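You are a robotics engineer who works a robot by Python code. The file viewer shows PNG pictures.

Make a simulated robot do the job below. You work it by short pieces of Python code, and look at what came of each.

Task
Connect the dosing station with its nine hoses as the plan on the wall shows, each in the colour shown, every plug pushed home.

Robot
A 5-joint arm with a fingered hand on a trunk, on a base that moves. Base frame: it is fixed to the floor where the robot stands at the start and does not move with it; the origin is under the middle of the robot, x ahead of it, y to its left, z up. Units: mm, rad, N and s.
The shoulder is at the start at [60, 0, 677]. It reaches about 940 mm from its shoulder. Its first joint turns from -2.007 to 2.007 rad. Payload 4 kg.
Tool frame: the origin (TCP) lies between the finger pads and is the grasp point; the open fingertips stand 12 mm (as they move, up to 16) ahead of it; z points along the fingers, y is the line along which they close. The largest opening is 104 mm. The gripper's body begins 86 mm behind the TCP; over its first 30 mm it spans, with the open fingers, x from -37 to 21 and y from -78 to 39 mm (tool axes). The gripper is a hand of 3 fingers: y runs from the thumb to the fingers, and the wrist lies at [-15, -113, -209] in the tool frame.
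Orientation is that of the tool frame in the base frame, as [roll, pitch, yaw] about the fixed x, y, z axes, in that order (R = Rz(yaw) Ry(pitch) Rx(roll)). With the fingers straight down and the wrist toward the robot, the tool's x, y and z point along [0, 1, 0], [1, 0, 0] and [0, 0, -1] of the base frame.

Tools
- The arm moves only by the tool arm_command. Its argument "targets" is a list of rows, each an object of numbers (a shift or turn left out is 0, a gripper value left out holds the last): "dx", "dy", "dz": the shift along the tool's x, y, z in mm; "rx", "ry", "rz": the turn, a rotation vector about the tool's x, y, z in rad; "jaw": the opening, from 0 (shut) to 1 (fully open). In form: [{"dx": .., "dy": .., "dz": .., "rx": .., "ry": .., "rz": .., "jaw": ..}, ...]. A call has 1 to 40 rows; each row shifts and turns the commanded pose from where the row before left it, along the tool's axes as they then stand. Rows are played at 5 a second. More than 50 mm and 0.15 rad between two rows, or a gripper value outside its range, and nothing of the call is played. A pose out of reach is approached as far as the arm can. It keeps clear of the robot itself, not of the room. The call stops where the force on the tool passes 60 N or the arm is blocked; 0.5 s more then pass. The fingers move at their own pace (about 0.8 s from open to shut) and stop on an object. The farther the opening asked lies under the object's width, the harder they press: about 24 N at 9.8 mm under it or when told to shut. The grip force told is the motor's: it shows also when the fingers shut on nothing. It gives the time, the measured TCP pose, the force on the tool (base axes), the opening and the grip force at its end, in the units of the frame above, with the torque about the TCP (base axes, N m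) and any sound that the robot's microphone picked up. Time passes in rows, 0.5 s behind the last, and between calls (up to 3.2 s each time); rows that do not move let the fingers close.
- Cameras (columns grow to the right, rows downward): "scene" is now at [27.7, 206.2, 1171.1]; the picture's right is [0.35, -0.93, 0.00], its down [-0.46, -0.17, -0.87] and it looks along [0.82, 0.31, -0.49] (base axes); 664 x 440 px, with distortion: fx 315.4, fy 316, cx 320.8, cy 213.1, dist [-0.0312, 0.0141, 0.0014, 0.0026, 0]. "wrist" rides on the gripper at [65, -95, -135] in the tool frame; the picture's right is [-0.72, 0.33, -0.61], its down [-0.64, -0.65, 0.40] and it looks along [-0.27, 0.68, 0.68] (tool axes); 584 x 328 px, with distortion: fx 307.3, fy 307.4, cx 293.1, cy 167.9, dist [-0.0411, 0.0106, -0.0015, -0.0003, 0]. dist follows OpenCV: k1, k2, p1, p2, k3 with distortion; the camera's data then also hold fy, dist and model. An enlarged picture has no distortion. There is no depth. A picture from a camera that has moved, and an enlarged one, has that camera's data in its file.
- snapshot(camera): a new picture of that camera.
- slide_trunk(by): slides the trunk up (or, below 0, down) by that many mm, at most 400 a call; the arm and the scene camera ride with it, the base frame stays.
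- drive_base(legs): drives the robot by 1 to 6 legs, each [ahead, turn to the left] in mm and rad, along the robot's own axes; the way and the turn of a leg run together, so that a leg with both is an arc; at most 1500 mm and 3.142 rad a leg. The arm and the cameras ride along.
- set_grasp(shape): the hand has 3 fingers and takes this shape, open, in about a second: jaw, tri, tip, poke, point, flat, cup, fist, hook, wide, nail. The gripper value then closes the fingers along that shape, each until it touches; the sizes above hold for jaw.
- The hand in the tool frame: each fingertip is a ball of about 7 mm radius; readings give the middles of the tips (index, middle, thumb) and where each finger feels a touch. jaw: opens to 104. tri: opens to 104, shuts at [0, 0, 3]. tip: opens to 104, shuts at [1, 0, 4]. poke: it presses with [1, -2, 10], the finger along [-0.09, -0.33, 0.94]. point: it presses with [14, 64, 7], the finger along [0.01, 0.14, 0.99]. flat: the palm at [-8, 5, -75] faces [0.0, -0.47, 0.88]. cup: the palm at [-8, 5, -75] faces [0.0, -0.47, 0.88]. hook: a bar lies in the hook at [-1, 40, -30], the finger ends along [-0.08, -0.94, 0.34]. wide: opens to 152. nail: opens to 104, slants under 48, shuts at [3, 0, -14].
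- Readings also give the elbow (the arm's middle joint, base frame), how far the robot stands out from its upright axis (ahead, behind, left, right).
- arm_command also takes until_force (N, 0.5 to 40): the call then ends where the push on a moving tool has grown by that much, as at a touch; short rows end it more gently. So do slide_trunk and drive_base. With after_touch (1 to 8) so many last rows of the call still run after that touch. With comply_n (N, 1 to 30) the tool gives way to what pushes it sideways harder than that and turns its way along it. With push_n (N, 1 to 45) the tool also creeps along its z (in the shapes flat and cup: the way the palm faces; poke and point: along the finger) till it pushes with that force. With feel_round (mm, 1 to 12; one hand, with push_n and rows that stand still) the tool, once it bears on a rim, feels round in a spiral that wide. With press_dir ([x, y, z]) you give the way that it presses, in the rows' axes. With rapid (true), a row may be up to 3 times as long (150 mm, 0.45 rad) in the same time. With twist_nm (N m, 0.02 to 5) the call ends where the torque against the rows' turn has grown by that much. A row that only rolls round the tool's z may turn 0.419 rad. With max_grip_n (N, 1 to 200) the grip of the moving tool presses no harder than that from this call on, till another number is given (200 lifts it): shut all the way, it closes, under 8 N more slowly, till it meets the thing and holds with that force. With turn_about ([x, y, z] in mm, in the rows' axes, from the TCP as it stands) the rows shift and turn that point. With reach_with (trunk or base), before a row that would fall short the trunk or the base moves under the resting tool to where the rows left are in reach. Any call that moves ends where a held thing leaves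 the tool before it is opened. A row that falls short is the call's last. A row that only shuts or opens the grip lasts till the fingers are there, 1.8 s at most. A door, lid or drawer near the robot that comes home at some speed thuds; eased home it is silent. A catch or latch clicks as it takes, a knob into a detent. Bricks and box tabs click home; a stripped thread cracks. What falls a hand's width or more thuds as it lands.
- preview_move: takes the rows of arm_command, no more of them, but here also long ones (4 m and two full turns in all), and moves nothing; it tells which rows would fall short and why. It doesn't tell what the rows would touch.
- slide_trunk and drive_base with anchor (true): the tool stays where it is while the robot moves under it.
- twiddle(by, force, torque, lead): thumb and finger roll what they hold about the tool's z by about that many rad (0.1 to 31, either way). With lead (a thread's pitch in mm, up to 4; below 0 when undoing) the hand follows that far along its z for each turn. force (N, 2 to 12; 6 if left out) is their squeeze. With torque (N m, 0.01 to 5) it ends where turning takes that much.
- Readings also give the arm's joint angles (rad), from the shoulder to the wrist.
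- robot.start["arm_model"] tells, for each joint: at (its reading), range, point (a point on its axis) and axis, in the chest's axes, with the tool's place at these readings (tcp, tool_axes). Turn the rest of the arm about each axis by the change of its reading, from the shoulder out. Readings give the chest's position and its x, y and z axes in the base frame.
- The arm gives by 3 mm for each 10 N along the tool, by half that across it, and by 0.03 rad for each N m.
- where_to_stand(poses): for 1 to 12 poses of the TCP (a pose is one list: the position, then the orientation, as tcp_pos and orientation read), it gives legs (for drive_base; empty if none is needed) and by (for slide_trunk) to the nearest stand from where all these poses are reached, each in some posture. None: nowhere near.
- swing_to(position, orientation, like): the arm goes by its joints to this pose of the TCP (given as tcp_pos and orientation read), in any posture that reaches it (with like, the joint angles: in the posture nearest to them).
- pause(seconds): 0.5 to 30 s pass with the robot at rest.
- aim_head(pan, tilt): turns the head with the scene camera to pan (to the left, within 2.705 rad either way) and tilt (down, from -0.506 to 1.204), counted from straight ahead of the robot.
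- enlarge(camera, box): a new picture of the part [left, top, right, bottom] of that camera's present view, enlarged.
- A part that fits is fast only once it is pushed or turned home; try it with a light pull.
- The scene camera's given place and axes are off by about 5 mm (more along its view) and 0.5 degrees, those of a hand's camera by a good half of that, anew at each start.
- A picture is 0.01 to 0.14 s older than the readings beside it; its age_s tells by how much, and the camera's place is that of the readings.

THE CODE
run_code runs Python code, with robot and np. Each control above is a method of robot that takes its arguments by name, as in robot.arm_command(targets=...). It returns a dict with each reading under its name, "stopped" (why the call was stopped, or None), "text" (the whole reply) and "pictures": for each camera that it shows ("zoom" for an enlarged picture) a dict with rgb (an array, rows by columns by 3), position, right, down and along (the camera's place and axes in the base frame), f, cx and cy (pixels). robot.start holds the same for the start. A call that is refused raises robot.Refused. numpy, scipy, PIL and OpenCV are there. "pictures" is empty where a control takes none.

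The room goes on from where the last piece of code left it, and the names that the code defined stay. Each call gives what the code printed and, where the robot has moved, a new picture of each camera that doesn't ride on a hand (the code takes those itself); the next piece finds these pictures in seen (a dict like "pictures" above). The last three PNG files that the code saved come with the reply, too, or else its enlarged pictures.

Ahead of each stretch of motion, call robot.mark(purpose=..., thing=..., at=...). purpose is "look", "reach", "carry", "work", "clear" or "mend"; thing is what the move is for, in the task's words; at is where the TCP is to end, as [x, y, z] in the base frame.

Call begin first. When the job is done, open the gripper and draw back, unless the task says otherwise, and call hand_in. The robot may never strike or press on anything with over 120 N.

Request:
begin()

```text
The code runs in /workdir/runs/start0.
t: 0.0
tcp_pos: [138.2, 273.2, 1205.6]
orientation: [2.645, -0.044, 2.784]
force: [0.2, 1.5, 0.2]
wrist_torque: [0.0, 0.01, 0.0]
width: 103.7
gripper_force: 0.1
shape: jaw
fingertips: [[5.3, 58.1, 3.4], [-10.3, 59.4, 4.2], [-0.1, -59.2, 1.9]]
joint angles: [-1.232, -0.311, 0.0, 0.853, 0.0, 1.454, 0.049]
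elbow: [36.6, -67.2, 1009.6]
trunk travel left (down, up): [-190.0, 800.0]
robot x, y, heading: [-3.4, -2.3, -0.004]
stands out: [286.0, 286.0, 336.0, 326.0]
chest position: [-1.1, 0.2, 675.8]
chest axes: [[1.0, 0.0, 0.0], [0.0, 1.0, -0.0001], [0.0, 0.0001, 1.0]]
head pan, tilt: [0.363, 0.51]
at 0 s; pictures: scene
```

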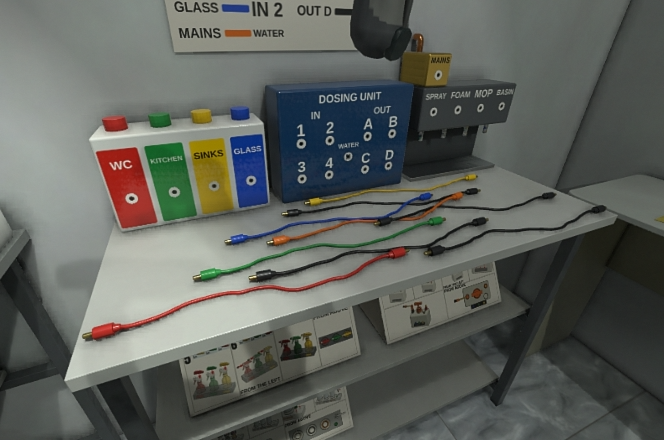

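```python
import json
s=robot.start
for k,v in s.items():
    if k!='pictures': print(k, v)
p=s['pictures']['scene']
print({k:v for k,v in p.items() if k!='rgb'})
r=robot.enlarge(camera='scene',box=[150,0,430,70])
print(r['text'])
print({k:v for k,v in r['pictures']['zoom'].items() if k!='rgb'}, r['pictures']['zoom']['rgb'].shape)
```

```text
stopped None
text t: 0.0
tcp_pos: [138.2, 273.2, 1205.6]
orientation: [2.645, -0.044, 2.784]
force: [0.2, 1.5, 0.2]
wrist_torque: [0.0, 0.01, 0.0]
width: 103.7
gripper_force: 0.1
shape: jaw
fingertips: [[5.3, 58.1, 3.4], [-10.3, 59.4, 4.2], [-0.1, -59.2, 1.9]]
joint angles: [-1.232, -0.311, 0.0, 0.853, 0.0, 1.454, 0.049]
elbow: [36.6, -67.2, 1009.6]
trunk travel left (down, up): [-190.0, 800.0]
robot x, y, heading: [-3.4, -2.3, -0.004]
stands out: [286.0, 286.0, 336.0, 326.0]
chest position: [-1.1, 0.2, 675.8]
chest axes: [[1.0, 0.0, 0.0], [0.0, 1.0, -0.0001], [0.0, 0.0001, 1.0]]
head pan, tilt: [0.363, 0.51]
t 0.0
tcp_pos [138.2, 273.2, 1205.6]
orientation [2.645, -0.044, 2.784]
force [0.2, 1.5, 0.2]
wrist_torque [0.0, 0.01, 0.0]
width 103.7
gripper_force 0.1
shape jaw
fingertips [[5.3, 58.1, 3.4], [-10.3, 59.4, 4.2], [-0.1, -59.2, 1.9]]
joint angles [-1.232, -0.311, 0.0, 0.853, 0.0, 1.454, 0.049]
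elbow [36.6, -67.2, 1009.6]
trunk travel left (down, up) [-190.0, 800.0]
robot x, y, heading [-3.4, -2.3, -0.004]
stands out [286.0, 286.0, 336.0, 326.0]
chest position [-1.1, 0.2, 675.8]
chest axes [[1.0, 0.0, 0.0], [0.0, 1.0, -0.0001], [0.0, 0.0001, 1.0]]
head pan, tilt [0.363, 0.51]
arm_model {'at': [-1.2315, -0.30997, 0.0, 0.85416, 0.0, 1.45299, 0.04817], 'range': [[-1.95477, 1.95477], [-0.31416, 2.70526], [0.0, 0.0], [0.03491, 2.56563], [0.0, 0.0], [-2.00713, 2.00713], [-3.00197, 3.00197]], 'point': [[60.0, 0.0, -99.9], [60.0, -0.1, 0.1], [49.7, -29.4, 97.0], [37.4, -64.1, 334.7], [46.3, -38.9, 451.1], [87.9, 78.8, 657.4], [109.1, 138.9, 628.5]], 'axis': [[0.0, 0.0001, -1.0], [-0.943, 0.3328, 0.0], [0.0, 0.0, 0.0], [-0.943, 0.3328, 0.0], [0.0, 0.0, 0.0], [-0.943, 0.3328, 0.0], [0.303, 0.8586, -0.4135]], 'slides': [False, False, False, False, False, False, False], 'tcp': [138.6, 273.0, 528.7], 'tool_axes': [[-0.9353, 0.3512, 0.0439], [0.3284, 0.815, 0.4774], [0.1319, 0.4609, -0.8776]]}
{'position': array([  27.7,  206.2, 1171.1]), 'right': array([ 3.549e-01, -9.349e-01,  1.000e-04]), 'down': array([-0.4565, -0.1734, -0.8727]), 'along': array([ 0.8159,  0.3097, -0.4883]), 'f': 315.4, 'cx': 320.8, 'cy': 213.1, 'fy': 316.0, 'dist': array([-0.0312,  0.0141,  0.0014,  0.0026,  0.    ]), 'model': 'radial', 'age_s': 0.021}
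2.33 times; it has an f, cx and cy of its own
{'position': array([  27.7,  206.2, 1171.1]), 'right': array([ 3.549e-01, -9.349e-01,  1.000e-04]), 'down': array([-0.4565, -0.1734, -0.8727]), 'along': array([ 0.8159,  0.3097, -0.4883]), 'f': 734.1, 'cx': 407.4, 'cy': 539.6, 'age_s': 0.021} (441, 664, 3)
at 0 s; pictures: 002_zoom.png
```

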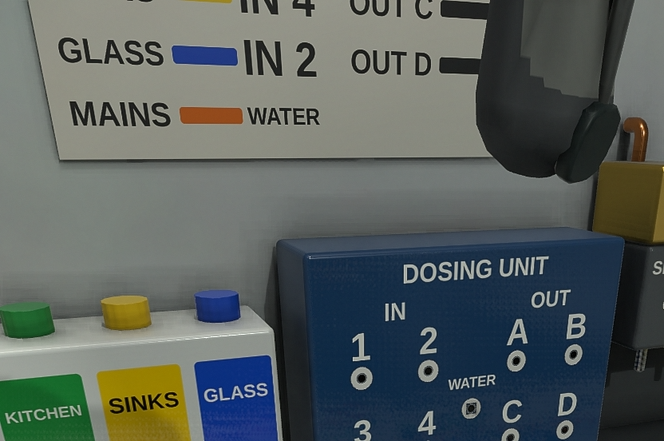

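```python
import cv2
from PIL import Image
def save(p,name):
    Image.fromarray(np.asarray(p['rgb'] if isinstance(p,dict) else p).astype(np.uint8)).save(name)
S0=robot.start['pictures']['scene']
# enlarged views from the first pose
Z0={}
for nm,box in dict(a=[80,100,280,240],b=[260,70,420,210],c=[390,40,530,180]).items():
    Z0[nm]=robot.enlarge(camera='scene',box=box)['pictures']['zoom']
w=robot.snapshot(camera='wrist')
save(w['pictures']['wrist'],'w0.png')
robot.mark(purpose='look',thing='plan on the wall',at=[138,273,1205])
r=robot.aim_head(pan=0.30,tilt=0.05)
print(r['text'])
print(r['pictures'].keys())
```

```text
t: 1.3
tcp_pos: [138.2, 273.2, 1205.6]
orientation: [2.645, -0.044, 2.784]
force: [0.5, -0.1, 0.1]
wrist_torque: [0.02, 0.01, 0.01]
width: 103.7
gripper_force: 0.0
shape: jaw
fingertips: [[5.3, 58.1, 3.4], [-10.3, 59.4, 4.2], [-0.1, -59.2, 1.9]]
joint angles: [-1.232, -0.311, 0.0, 0.853, 0.0, 1.454, 0.049]
elbow: [36.6, -67.2, 1009.6]
trunk travel left (down, up): [-190.0, 800.0]
robot x, y, heading: [-3.4, -2.3, -0.004]
stands out: [286.0, 286.0, 336.0, 326.0]
chest position: [-1.1, 0.2, 675.8]
chest axes: [[1.0, 0.0, 0.0], [0.0, 1.0, -0.0001], [0.0, 0.0001, 1.0]]
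head pan, tilt: [0.298, 0.049]
dict_keys([])
at 1 s; pictures: scene, w0.png
```

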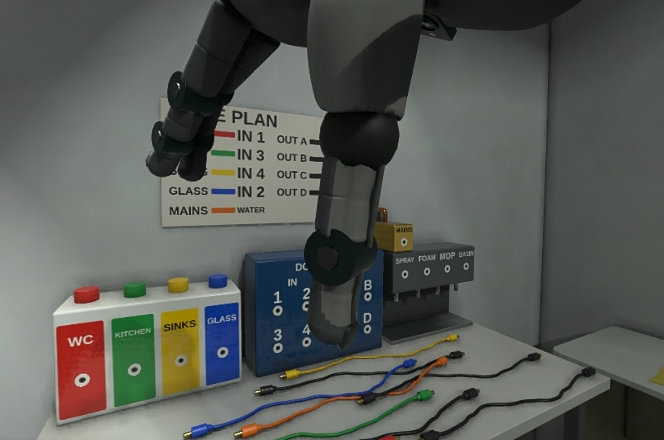

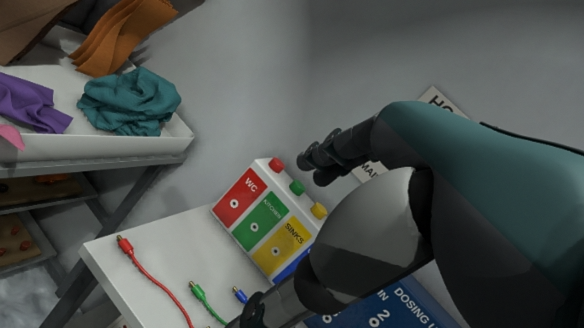

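```python
for k in Z0: save(Z0[k],f'z0{k}.png')
S1=seen['scene']
print({k:v for k,v in S1.items() if k!='rgb'})
print({k:v for k,v in w['pictures']['wrist'].items() if k!='rgb'})
W0=w['pictures']['wrist']
```

```text
{'position': array([  30.4,  200.8, 1215.3]), 'right': array([ 2.946e-01, -9.556e-01,  1.000e-04]), 'down': array([-0.0471, -0.0146, -0.9988]), 'along': array([ 0.9545,  0.2942, -0.0493]), 'f': 315.4, 'cx': 320.8, 'cy': 213.1, 'fy': 316.0, 'dist': array([-0.0312,  0.0141,  0.0014,  0.0026,  0.    ]), 'model': 'radial', 'age_s': 0.033}
{'position': array([  30. ,  156.1, 1280.5]), 'right': array([ 0.6983, -0.2696,  0.6631]), 'down': array([ 0.4387, -0.5709, -0.6941]), 'along': array([ 0.5657,  0.7755, -0.2803]), 'f': 307.3, 'cx': 293.1, 'cy': 167.9, 'fy': 307.4, 'dist': array([-0.0411,  0.0106, -0.0015, -0.0003,  0.    ]), 'model': 'radial', 'age_s': 0.018}
at 1 s; pictures: z0a.png, z0b.png, z0c.png
```

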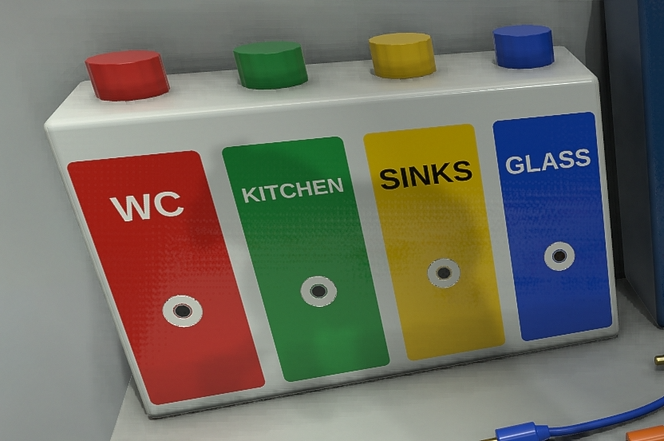

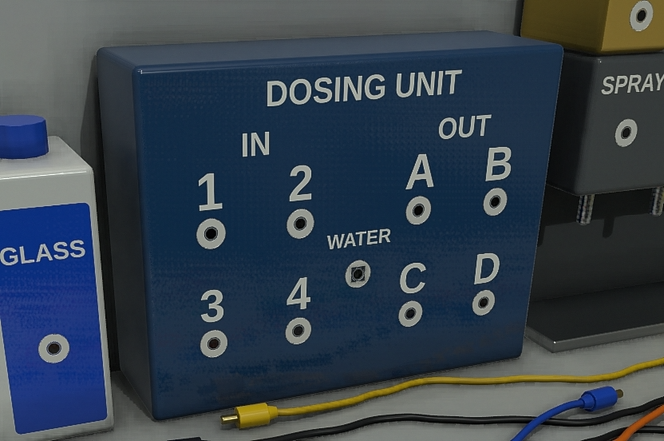

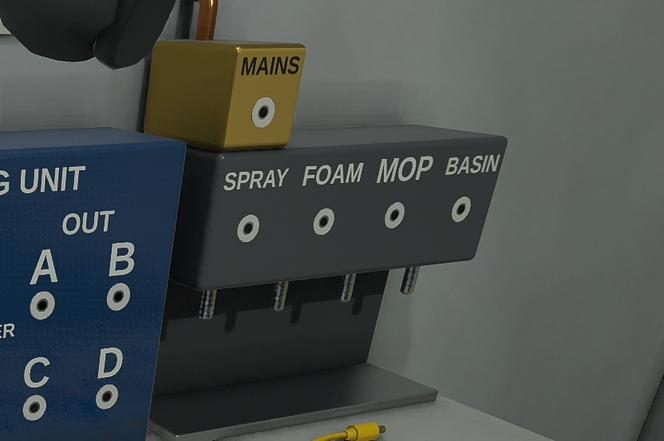

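```python
lib='''
import numpy as np, cv2
from PIL import Image, ImageDraw
from scipy.spatial.transform import Rotation as Rot
from scipy.optimize import least_squares
np.set_printoptions(precision=3,suppress=True,linewidth=160)
def camK(p):
    return np.array([[p['f'],0,p['cx']],[0,p.get('fy',p['f']),p['cy']],[0,0,1.]]), np.array(p.get('dist',np.zeros(5)),float)
def camR(p):
    R=np.array([p['right'],p['down'],p['along']],float).T
    U,_,V=np.linalg.svd(R); return U@V
def ray(p,uv):
    K,d=camK(p)
    n=cv2.undistortPointsIter(np.array(uv,float).reshape(-1,1,2),K,d,None,None,(3,50,1e-9)).reshape(-1,2)
    v=np.c_[n,np.ones(len(n))]@camR(p).T
    v/=np.linalg.norm(v,axis=1)[:,None]
    return v[0] if np.ndim(uv)==1 else v
def proj(p,X):
    K,d=camK(p)
    Xc=(np.array(X,float).reshape(-1,3)-p['position'])@camR(p)
    x=Xc[:,0]/Xc[:,2]; y=Xc[:,1]/Xc[:,2]; r2=x*x+y*y
    k=1+d[0]*r2+d[1]*r2*r2+d[4]*r2**3
    xd=x*k+2*d[2]*x*y+d[3]*(r2+2*x*x); yd=y*k+d[2]*(r2+2*y*y)+2*d[3]*x*y
    o=np.c_[K[0,0]*xd+K[0,2],K[1,1]*yd+K[1,2]]
    return o[0] if np.ndim(X)==1 else o
def tri(obs):
    A=np.zeros((3,3));b=np.zeros(3)
    for p,uv in obs:
        v=ray(p,uv);M=np.eye(3)-np.outer(v,v);A+=M;b+=M@p['position']
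    X=np.linalg.solve(A,b)
    return X,[np.round(proj(p,X)-uv,1) for p,uv in obs]
def onplane(p,uv,n,d):
    v=ray(p,uv); n=np.array(n,float)
    t=(d-n@p['position'])/(v@n)
    return p['position']+(v*t if np.ndim(uv)==1 else v*t[:,None])
def onz(p,uv,z): return onplane(p,uv,[0,0,1],z)
def save(p,name):
    Image.fromarray(np.asarray(p['rgb'] if isinstance(p,dict) else p).astype(np.uint8)).save(name)
def crop(p,box,s,name=None):
    im=np.asarray(p['rgb'])[box[1]:box[3],box[0]:box[2]]
    im=cv2.resize(im,None,fx=s,fy=s,interpolation=cv2.INTER_CUBIC)
    if name: save(im,name)
    return im
'''
open('lib.py','w').write(lib); exec(lib)
crop(S0,[80,50,530,240],3,'c0.png'); crop(S1,[40,210,490,430],3,'c1.png'); crop(W0,[60,130,460,328],3,'c2.png')
```

```text
at 1 s; pictures: c0.png, c1.png, c2.png
```

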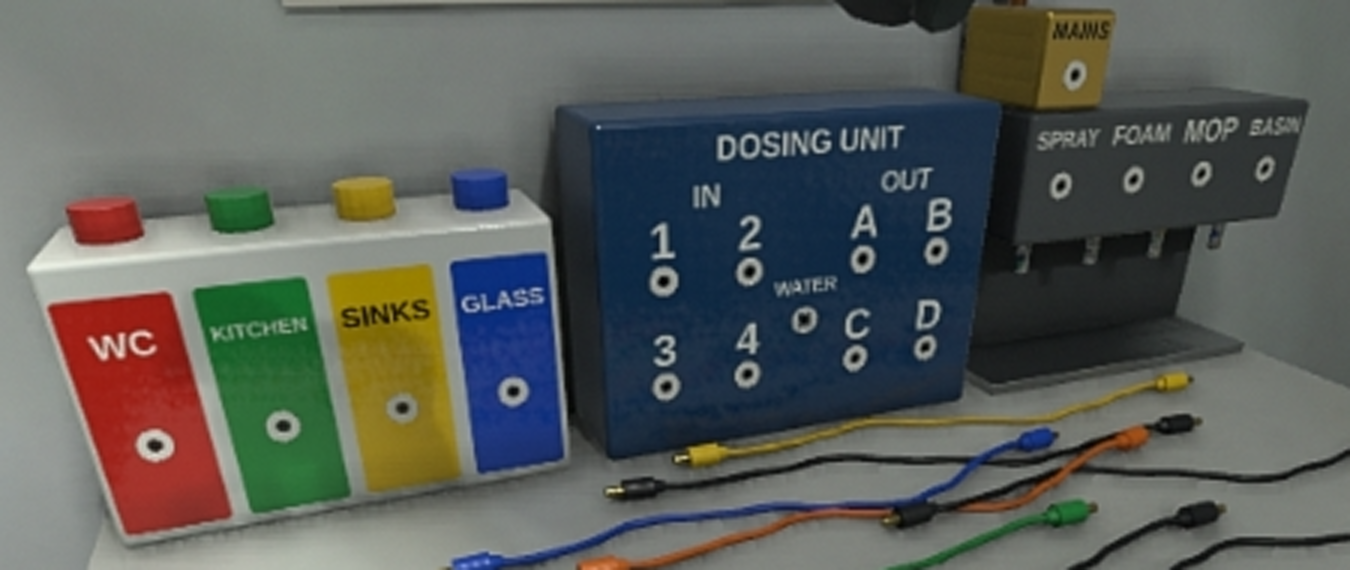

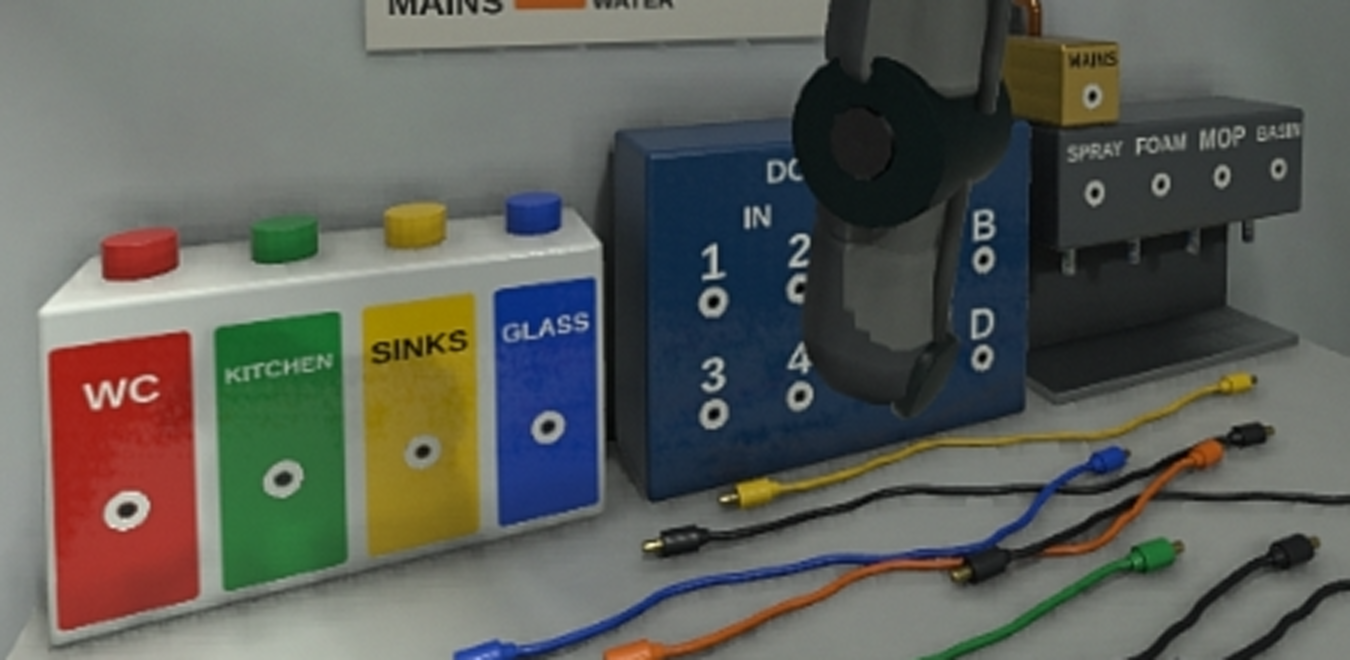

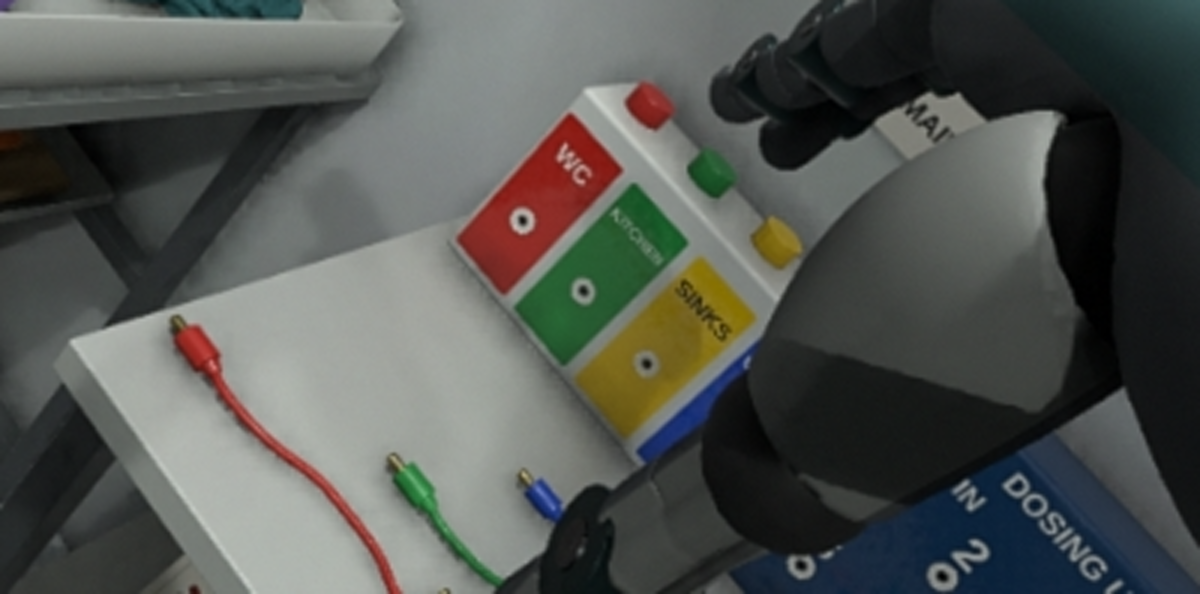

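```python
c0=lambda u,v:np.array([80+(u-1)/3,50+(v-1)/3]); c1=lambda u,v:np.array([40+(u-1)/3,210+(v-1)/3]); c2=lambda u,v:np.array([60+(u-1)/3,130+(v-1)/3])
P={'WC':[(155,444),(126,510),(522,221)],'KIT':[(283,426),(283,479),(583,291)],'SINKS':[(402,408),(422,451),(646,363)],'GLASS':[(513,391),(547,427)],
'1':[(663,281),(713,302),(802,567)],'2':[(749,271),None,(942,577)],'3':[(666,386),(713,414)],'B':[(936,250),(983,260)],'D':[(925,346),(982,358)],
'MAINS':[(1074,74),(1092,96)],'SPRAY':[(1060,185),(1094,192)],'BASIN':[(1264,168),(1278,168)],'cornerL':[(125,545),(53,644),(450,243)]}
for k,v in P.items():
    o=[(p,f(*q)) for p,f,q in zip([S0,S1,W0],[c0,c1,c2],v) if q]
    print(k,*tri(o))
    if len(o)==3: print('   ',*tri(o[:2]))
print(tri([(S0,(66,383)),(W0,c2(72,340))]))
```

```text
WC [399.729 740.289 905.731] [array([-1.2, -0.5]), array([0.8, 1. ]), array([0.3, 0. ])]
    [426.138 777.87  885.801] [array([-1.,  0.]), array([ 1.2, -0.1])]
KIT [459.431 691.44  900.168] [array([-0.9, -0.6]), array([0.5, 1. ]), array([0.3, 0. ])]
    [493.178 729.146 877.714] [array([-0.7, -0. ]), array([ 0.8, -0. ])]
SINKS [515.183 635.895 898.784] [array([-0.8, -0.6]), array([0.5, 1.1]), array([0.3, 0. ])]
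    [555.768 671.528 874.699] [array([-0.7, -0. ]), array([0.7, 0. ])]
GLASS [604.196 602.197 879.698] [array([-0.6, -0.1]), array([0.7, 0.1])]
1 [ 370.553  354.051 1066.522] [array([ 6.4, -6.3]), array([ 5. , 11.7]), array([ -2.1, -12.3])]
    [695.997 512.218 950.629] [array([-0.4, -0.1]), array([0.4, 0.1])]
2 [708.921 443.813 962.012] [array([-0.1, -0. ]), array([0. , 0.1])]
3 [686.242 508.311 865.381] [array([-0.5, -0.1]), array([0.6, 0.1])]
B [854.959 324.625 953.599] [array([-0.5, -0.1]), array([0.5, 0.1])]
D [843.54  323.309 869.767] [array([-0.4, -0.1]), array([0.4, 0.1])]
MAINS [ 959.     237.816 1089.091] [array([-0.3, -0.1]), array([0.3, 0.1])]
SPRAY [974.438 235.046 993.003] [array([-0.4, -0.1]), array([0.4, 0.1])]
BASIN [1153.898   45.861  991.167] [array([-0.4, -0.1]), array([0.3, 0.1])]
cornerL [382.429 776.969 831.168] [array([-0.8, -0.4]), array([1. , 1.2]), array([ 0.2, -0.3])]
    [412.764 826.251 800.691] [array([-0.8,  0.1]), array([ 1. , -0.2])]
(array([129.487, 579.765, 806.873]), [array([-1.5,  0.5]), array([0.5, 0.6])])
at 1 s; pictures: none, as the robot has not moved
```

```python
lib2='''
AM=robot.start['arm_model']
def fk(q,full=False):
    # q: 7 joint readings -> tool pose in chest frame
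    T=np.eye(4); pts=[]
    for i in range(7):
        ax=np.array(AM['axis'][i]); pt=np.array(AM['point'][i])
        pts.append((T@np.r_[pt,1])[:3])
        if np.linalg.norm(ax)<.5: continue
        R=Rot.from_rotvec(ax/np.linalg.norm(ax)*(q[i]-AM['at'][i])).as_matrix()
        M=np.eye(4);M[:3,:3]=R;M[:3,3]=pt-R@pt
        T=T@M
    R0=np.array(AM['tool_axes']).T;U,_,V=np.linalg.svd(R0);R0=U@V
    p=(T@np.r_[AM['tcp'],1])[:3];R=T[:3,:3]@R0
    return (p,R,np.array(pts)) if full else (p,R)
def topview(p,z,ang,Xr,Yr,s=1.0):
    n=np.array([np.cos(ang),np.sin(ang),0]);l=np.array([-n[1],n[0],0])
    Xs=np.arange(Xr[1],Xr[0],-1/s);Ys=np.arange(Yr[1],Yr[0],-1/s)
    XX,YY=np.meshgrid(Xs,Ys,indexing='ij')
    W=XX.reshape(-1,1)*n+YY.reshape(-1,1)*l+[0,0,z]
    uv=proj(p,W).astype(np.float32).reshape(len(Xs),len(Ys),2)
    return cv2.remap(np.asarray(p['rgb']),uv[...,0],uv[...,1],cv2.INTER_CUBIC)
'''
exec(lib2)
p,R,pts=fk(np.zeros(7),True);print(p,R,pts,sep='\n')
print('roll axis in tool',R.T@[0,0,1], 'wrist in tool',R.T@(pts[5]-p), R.T@(pts[6]-p))
a=onz(S0,(66,383),800);b=onz(S0,(618,217),800);print(a,b,np.degrees(np.arctan2(*(a-b)[[1,0]]))-90)
save(topview(S0,808,np.radians(45),(450,950),(-950,400),1.0),'top.png')
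```

```text
[ 95.253  14.985 929.331]
[[-0.    -0.799  0.602]
 [ 1.    -0.    -0.   ]
 [ 0.     0.602  0.799]]
[[ 60.      0.    -99.9  ]
 [ 59.915  -0.04    0.1  ]
 [ 59.905  -0.085 101.856]
 [ 97.372  -0.049 339.454]
 [ 59.984  -0.064 452.879]
 [ 60.003  -0.138 694.009]
 [ 59.964  -0.133 763.985]]
roll axis in tool [0.    0.602 0.799] wrist in tool [ -15.132 -113.484 -209.141] [ -15.124  -71.336 -153.282]
[132.474 585.734 800.   ] [ 883.433 -227.082  800.   ] 42.734785678741616
at 1 s; pictures: top.png
```

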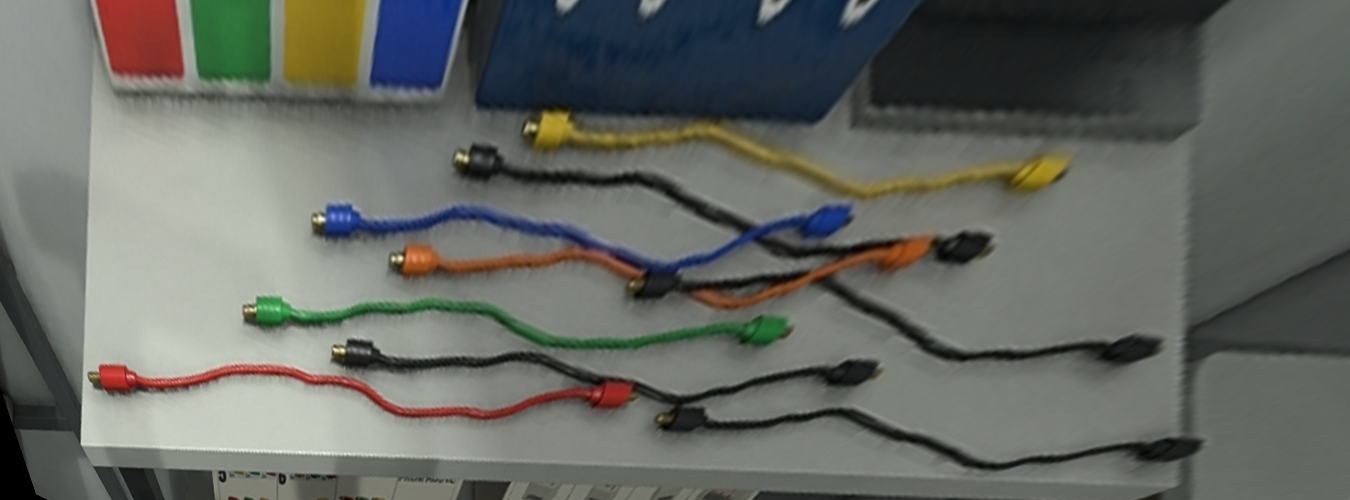

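```python
robot.mark(purpose='look',thing='floor in front of the table',at=[138,273,1205])
r=robot.aim_head(pan=-0.1,tilt=1.2)
```

```text
at 3 s; pictures: scene
```

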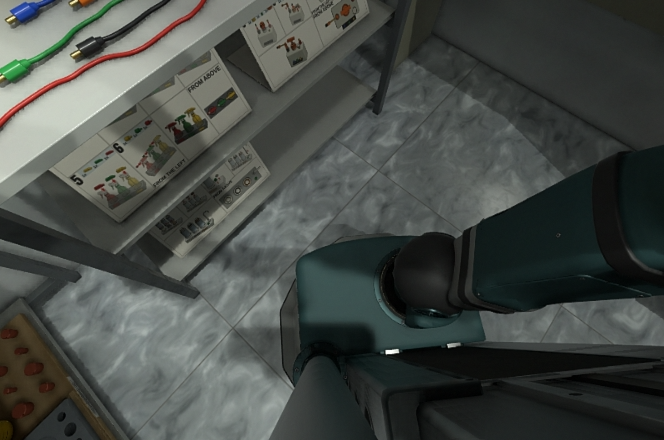

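```python
S2=seen['scene'];print({k:v for k,v in S2.items() if k!='rgb'})
ang=np.radians(43)
def st(P,a=None):
    a=ang if a is None else a
    return np.array(P,float)@Rot.from_euler('z',a).as_matrix()
for nm,uv in dict(legL=(196,297),legR=(379,113),wallR0=(437,35),wallR1=(640,148),cartleg=(78,279),cart2=(22,297),cart3=(113,438)).items():
    print(nm,st(onz(S2,uv,0)))
for z in (100,200,300):
    print(z,[onz(S2,uv,z)[:2] for uv in [(281,310),(283,365),(296,278),(300,250),(340,237),(390,235),(293,388)]])
crop(S2,[240,200,520,440],3,'c0.png')
save(topview(S2,0,ang,(-400,900),(-1200,700),0.5),'top.png')
print(tri([(S2,(11,71)),(S0,(208,274))]), tri([(S2,(88,47)),(S0,(262,275))]), tri([(S2,(22,12)),(S0,(237,239))]))
```

```text
{'position': array([  -3. ,  167.3, 1116.9]), 'right': array([-0.099, -0.995,  0.   ]), 'down': array([-0.927,  0.092, -0.364]), 'along': array([ 0.362, -0.036, -0.931]), 'f': 315.4, 'cx': 320.8, 'cy': 213.1, 'fy': 316.0, 'dist': array([-0.031,  0.014,  0.001,  0.003,  0.   ]), 'model': 'radial', 'age_s': 0.039}
legL [520.02  316.854   0.   ]
legR [ 519.12  -722.099    0.   ]
wallR0 [  594.41  -1292.119     0.   ]
wallR1 [ -407.754 -1306.963     0.   ]
cartleg [887.513 560.031   0.   ]
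cart2 [983.272 728.01    0.   ]
cart3 [393.407 757.884   0.   ]
100 [array([ 84.611, 282.786]), array([-70.665, 285.808]), array([178.455, 229.304]), array([269.059, 209.515]), array([300.547,  72.272]), array([290.915, -96.246]), array([-133.217,  260.886])]
200 [array([ 75.996, 271.429]), array([-64.011, 274.154]), array([160.611, 223.206]), array([242.306, 205.364]), array([270.697,  81.617]), array([262.012, -70.329]), array([-120.411,  251.683])]
300 [array([ 67.38 , 260.073]), array([-57.357, 262.5  ]), array([142.767, 217.109]), array([215.552, 201.213]), array([240.846,  90.962]), array([233.109, -44.412]), array([-107.606,  242.48 ])]
(array([366.539, 552.062, 799.933]), [array([-0.2,  0.2]), array([ 0.2, -0.1])]) (array([407.515, 462.835, 793.101]), [array([-1.3,  1. ]), array([ 1.2, -0.4])]) (array([480.343, 565.348, 801.164]), [array([-0.7,  0.5]), array([ 0.6, -0.2])])
at 3 s; pictures: c0.png, top.png
```

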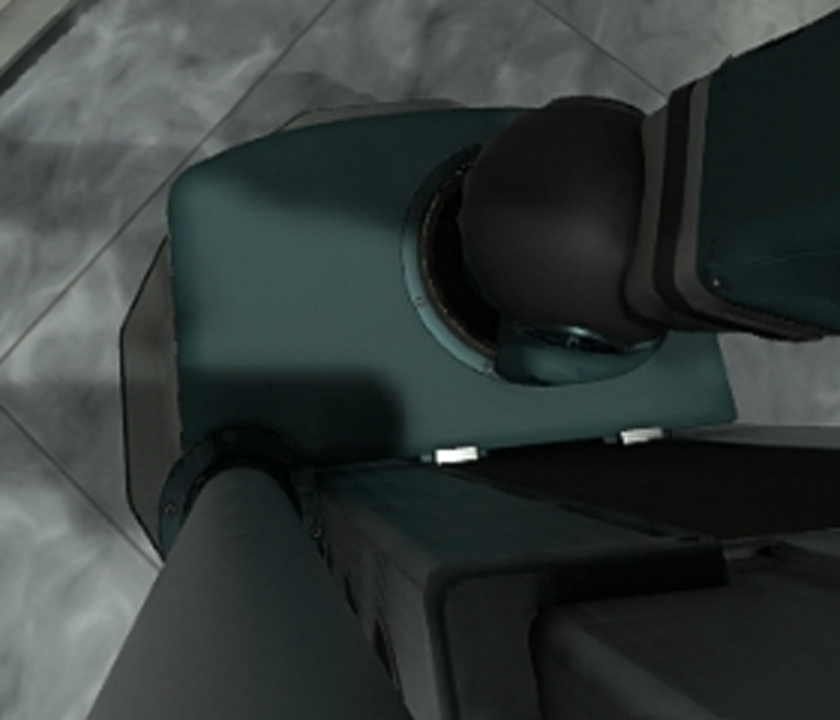

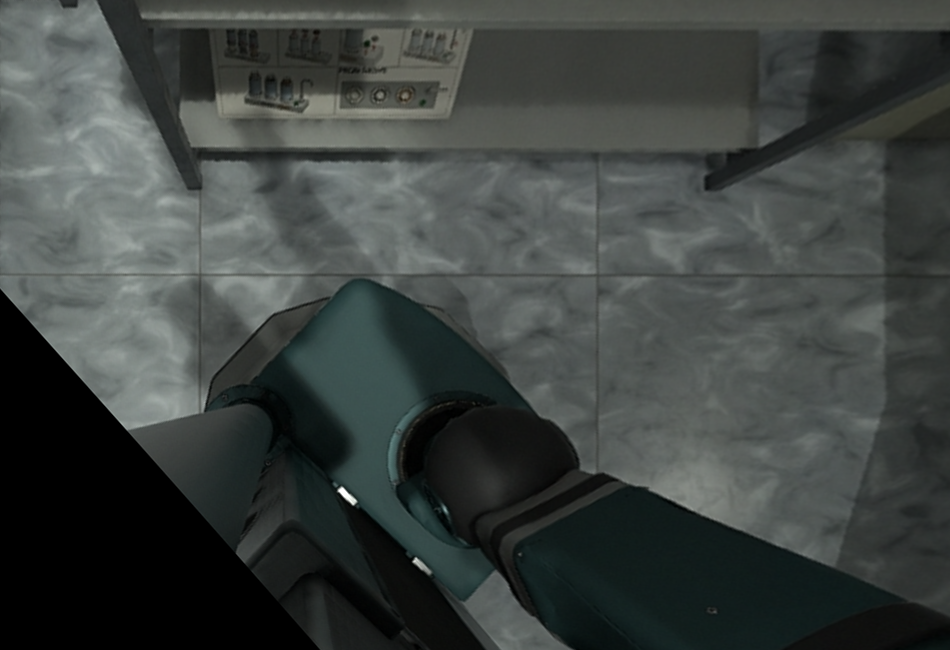

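```python
lib3='''
LOG=[]
CUR={}
def upd(r):
    if 'tcp_pos' in r:
        CUR.clear(); CUR.update({k:v for k,v in r.items() if k!='pictures'}); LOG.append(dict(CUR))
    return r
def Rof(o): return Rot.from_euler('xyz',o).as_matrix()
def pose(r=None):
    r=r or CUR
    return np.array(r['tcp_pos'],float),Rof(r['orientation'])
def chest(r=None):
    r=r or CUR
    R=np.array(r['chest axes'],float).T;U,_,V=np.linalg.svd(R)
    return np.array(r['chest position'],float),U@V
def qnow(r=None): return np.array((r or CUR)['joint angles'],float)
def fkw(q,ch=None,full=False):
    c,Rc=ch or chest()
    o=fk(q,full)
    return (c+Rc@o[0],Rc@o[1])+((c+o[2]@Rc.T,) if full else ())
IDX=[0,1,3,5,6]
def q7(x):
    q=np.zeros(7);q[IDX]=x;return q
def brief(r=None):
    r=r or CUR
    print('t',r['t'],'stop',r.get('stopped'),'tcp',r['tcp_pos'],'st',st(r['tcp_pos']).round(1),'ori',r['orientation'],'F',r['force'],'M',r['wrist_torque'],'w',r['width'],'gf',r['gripper_force'],'q',np.array(r['joint angles'])[IDX],'chest',r['chest position'])
def rows_from(poses,p0,R0):
    rows=[]
    for p,R in poses:
        d=R0.T@(p-p0); w=Rot.from_matrix(R0.T@R).as_rotvec()
        rows.append(dict(dx=float(d[0]),dy=float(d[1]),dz=float(d[2]),rx=float(w[0]),ry=float(w[1]),rz=float(w[2])))
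        p0,R0=p,R
    return rows
def rowmax(rows):
    return max(np.linalg.norm([r['dx'],r['dy'],r['dz']]) for r in rows),max(np.linalg.norm([r['rx'],r['ry'],r['rz']]) for r in rows)
'''
exec(lib3)
robot.mark(purpose='reach',thing='hoses',at=[420,0,1030])
upd(robot.slide_trunk(by=250));brief()
q0=qnow()
def res(x):
    p,R=fkw(q7(x));return np.r_[p-[430,0,1030],300*(R[:,2]-[0,0,-1])[0],300*x[4]]
s=least_squares(res,[0,0.3,1.6,0.5,0]);print(s.x,s.cost)
q1=q7(s.x)
N=20
ss=(1-np.cos(np.linspace(0,np.pi,N+1)[1:]))/2
poses=[fkw(q0+(q1-q0)*a) for a in ss]
rows=rows_from(poses,*fkw(q0));print(rowmax(rows))
print(np.array([p for p,R in poses]).round())
print(robot.preview_move(targets=rows)['text'])
```

```text
t 6.7 stop None tcp [139.3, 272.1, 1455.2] st [ 287.4  104.  1455.2] ori [2.645, -0.044, 2.784] F [1.4, 0.8, -0.4] M [-0.05, -0.03, -0.03] w 103.7 gf 0.2 q [-1.232 -0.307  0.85   1.456  0.049] chest [-0.5, 0.7, 924.6]
[ 0.043 -0.406  2.116  0.786  0.   ] 2.3806667567133145e-24
(np.float64(52.86860777718271), np.float64(0.10485684514951135))
[[ 141.  275. 1452.]
 [ 149.  278. 1446.]
 [ 163.  282. 1437.]
 [ 182.  285. 1424.]
 [ 207.  287. 1408.]
 [ 236.  287. 1387.]
 [ 268.  281. 1362.]
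 [ 302.  270. 1333.]
 [ 336.  252. 1301.]
 [ 367.  228. 1267.]
 [ 394.  199. 1232.]
 [ 415.  167. 1197.]
 [ 429.  133. 1162.]
 [ 437.  101. 1130.]
 [ 440.   71. 1101.]
 [ 439.   46. 1076.]
 [ 437.   26. 1056.]
 [ 433.   12. 1042.]
 [ 431.    3. 1033.]
 [ 430.   -0. 1030.]]
would fall short: row 6, 7, 8, 9, 10, 11, 12, 13, 14, 15, 16, 17, 18, 19, 20 (row 6: joint 2 at its end (1 is at the shoulder); short by 24.0 mm and 0.052 rad; the last pose is in reach with the trunk moved by 150.0 mm; with reach_with the robot looks for a place from which the rows are in reach)
fingertips at the last pose, as now bent (base frame): [[489.0, 3.0, 1029.0], [490.0, -14.0, 1028.0], [372.0, 2.0, 1030.0]]
at 7 s; pictures: scene
```

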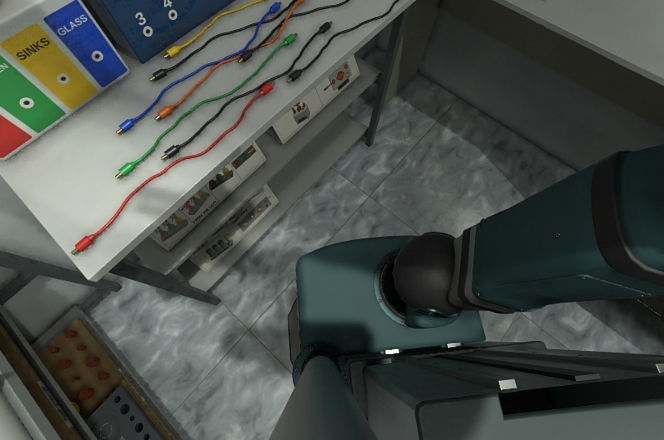

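```python
S3=seen['scene']
def res(x):
    p,R=fkw(q7(x));return np.r_[p-[520,0,1030],300*(R[:,2]-[0,0,-1])[0],300*x[4]]
s=least_squares(res,[0,0.3,1.6,0.5,0]);print(s.x,s.cost)
q1=q7(s.x)
N=24
ss=(1-np.cos(np.linspace(0,np.pi,N+1)[1:]))/2
poses=[fkw(q0+(q1-q0)*a) for a in ss]
rows=rows_from(poses,*fkw(q0));print(rowmax(rows))
for r_,a in zip(rows,ss): r_['jaw']=float(1-a*(1-36/104))
pv=robot.preview_move(targets=rows)['text'];print(pv)
if 'would fall short' not in pv:
    upd(robot.arm_command(targets=rows));brief();print(CUR['text']);print(fkw(qnow()),pose(),q1)
    robot.mark(purpose='look',thing='plan on the wall',at=[520,0,1030])
    upd(robot.aim_head(pan=0.30,tilt=0.55))
```

```text
[ 0.034 -0.135  1.887  0.744 -0.   ] 4.206322784509707e-26
(np.float64(48.431337449884744), np.float64(0.08698149247894374))
every row is in reach
fingertips at the last pose, as now bent (base frame): [[579.0, 3.0, 1029.0], [580.0, -14.0, 1028.0], [462.0, 1.0, 1030.0]]
t 11.9 stop None tcp [521.5, -1.0, 1031.5] st [ 380.7 -356.4 1031.5] ori [3.138, -0.001, 1.536] F [0.4, 0.1, 0.2] M [0.01, 0.0, -0.02] w 37.0 gf 0.0 q [ 0.035 -0.134  1.883  0.744  0.   ] chest [-0.5, 0.8, 924.7]
t: 11.9
tcp_pos: [521.5, -1.0, 1031.5]
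orientation: [3.138, -0.001, 1.536]
force: [0.4, 0.1, 0.2]
wrist_torque: [0.01, 0.0, -0.02]
width: 37.0
gripper_force: 0.0
shape: jaw
fingertips: [[5.4, 25.1, 4.5], [-10.5, 25.0, 4.5], [-0.6, -24.8, 3.4]]
joint angles: [0.035, -0.134, 0.0, 1.883, 0.0, 0.744, 0.0]
elbow: [50.6, -0.3, 1265.5]
joints allow a turn about the tool's z of: [0.0, 0.0]
trunk travel left (down, up): [-440.0, 550.0]
robot x, y, heading: [-3.4, -2.3, -0.004]
stands out: [583.0, 286.0, 326.0, 326.0]
chest position: [-0.5, 0.8, 924.7]
chest axes: [[1.0, 0.0, 0.0], [0.0, 1.0, -0.0001], [0.0, 0.0001, 1.0]]
head pan, tilt: [-0.099, 1.199]
(array([ 521.064,   -0.29 , 1031.214]), array([[ 0.035,  0.999,  0.003],
       [ 0.999, -0.035, -0.   ],
       [ 0.   ,  0.003, -1.   ]])) (array([ 521.5,   -1. , 1031.5]), array([[ 0.035,  0.999,  0.004],
       [ 0.999, -0.035,  0.001],
       [ 0.001,  0.004, -1.   ]])) [ 0.034 -0.135  0.     1.887  0.     0.744 -0.   ]
at 13 s; pictures: scene
```

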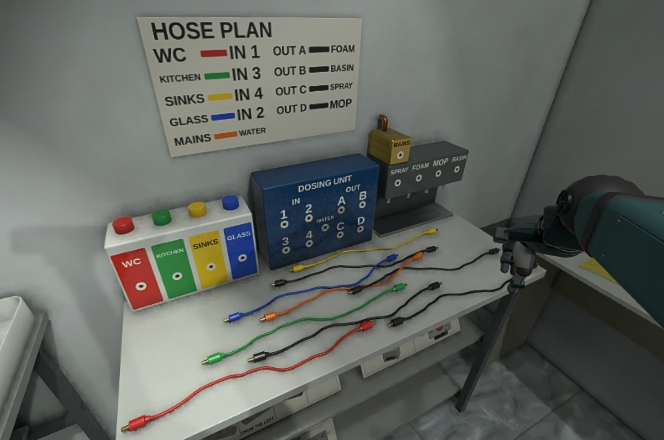

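```python
S4=seen['scene']
def zoom(cam,c,w=None,k=None):
    W,H=(664,440) if cam=='scene' else (584,328)
    w=w or W/k; h=w*H/W
    l=min(max(c[0]-w/2,0),W-w); t=min(max(c[1]-h/2,0),H-h)
    return robot.enlarge(camera=cam,box=[float(l),float(t),float(l+w),float(t+h)])['pictures']['zoom']
Z4={}
Z4['plan']=zoom('scene',(250,86),w=240)
Z4['hand']=zoom('scene',(535,240),k=4)
Z4['red']=zoom('scene',(150,415),k=6)
for nm,c in dict(b1=(160,275),b2=(225,262),d=(322,225),o=(425,170)).items(): Z4[nm]=zoom('scene',c,k=5)
W4=robot.snapshot(camera='wrist')['pictures']['wrist']
save(Z4['plan'],'a.png');save(np.hstack([Z4['hand']['rgb'],Z4['red']['rgb']]),'b.png');crop(W4,[0,0,584,328],2,'c.png')
```

```text
at 13 s; pictures: a.png, b.png, c.png
```

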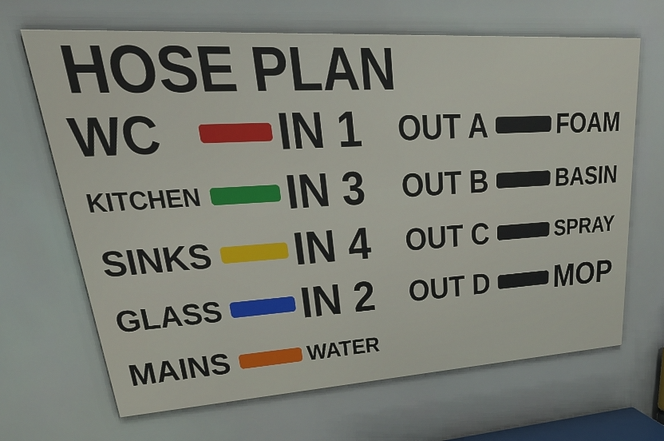

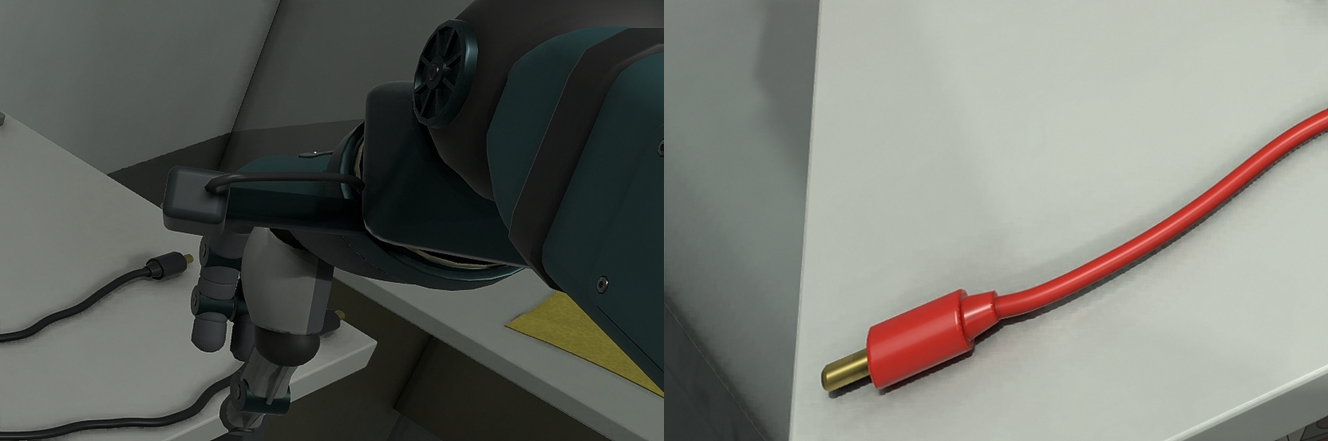

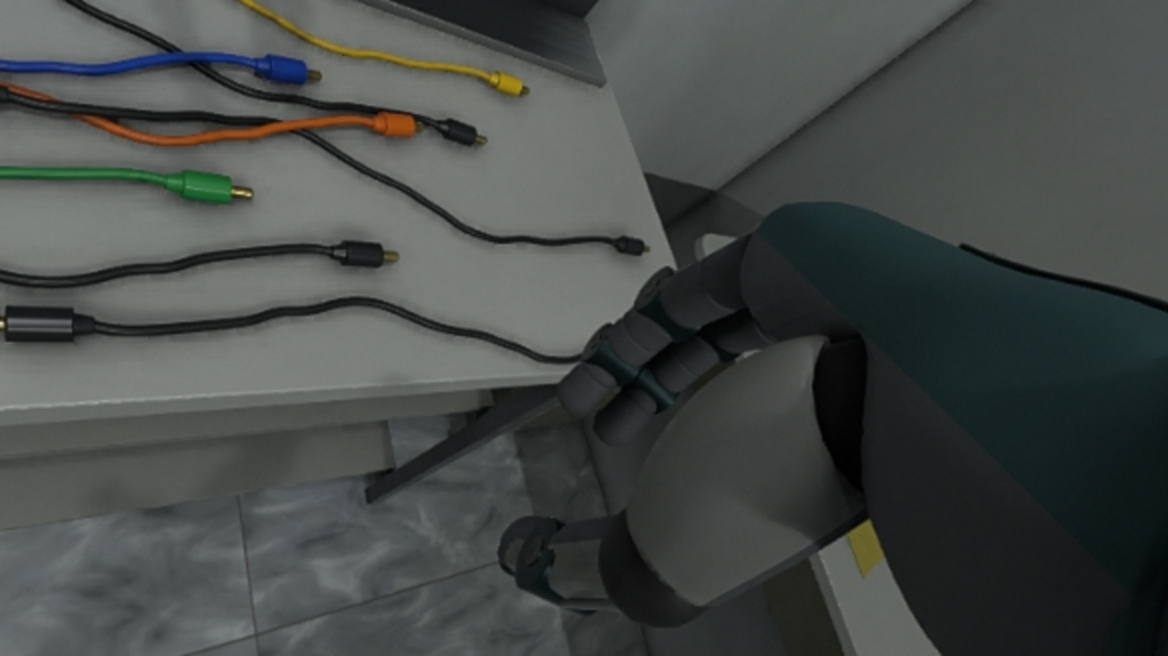

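```python
save(np.vstack([np.hstack([Z4['b1']['rgb'],Z4['b2']['rgb']]),np.hstack([Z4['d']['rgb'],Z4['o']['rgb']])]),'a.png')
zw=zoom('wrist',(305,235),k=2)
im=cv2.resize(np.clip(zw['rgb']*1.8,0,255).astype(np.uint8),None,fx=2,fy=2,interpolation=cv2.INTER_CUBIC)
p,R=pose()
for X,c in [(CUR['fingertips'][0],(255,0,0)),(CUR['fingertips'][1],(0,255,0)),(CUR['fingertips'][2],(0,0,255)),([0,0,0],(255,255,0)),([27,0,13],(255,0,255)),([-27,0,13],(0,255,255))]:
    uv=proj(zw,p+R@np.array(X))*2+.5; cv2.circle(im,tuple(int(v) for v in uv),4,c,-1)
save(im,'b.png')
print(R.T@(W4['position']-p),R.T@camR(W4))
```

```text
[  64.985  -94.938 -135.107] [[-0.72  -0.642 -0.265]
 [ 0.328 -0.651  0.685]
 [-0.612  0.406  0.679]]
at 13 s; pictures: a.png, b.png
```

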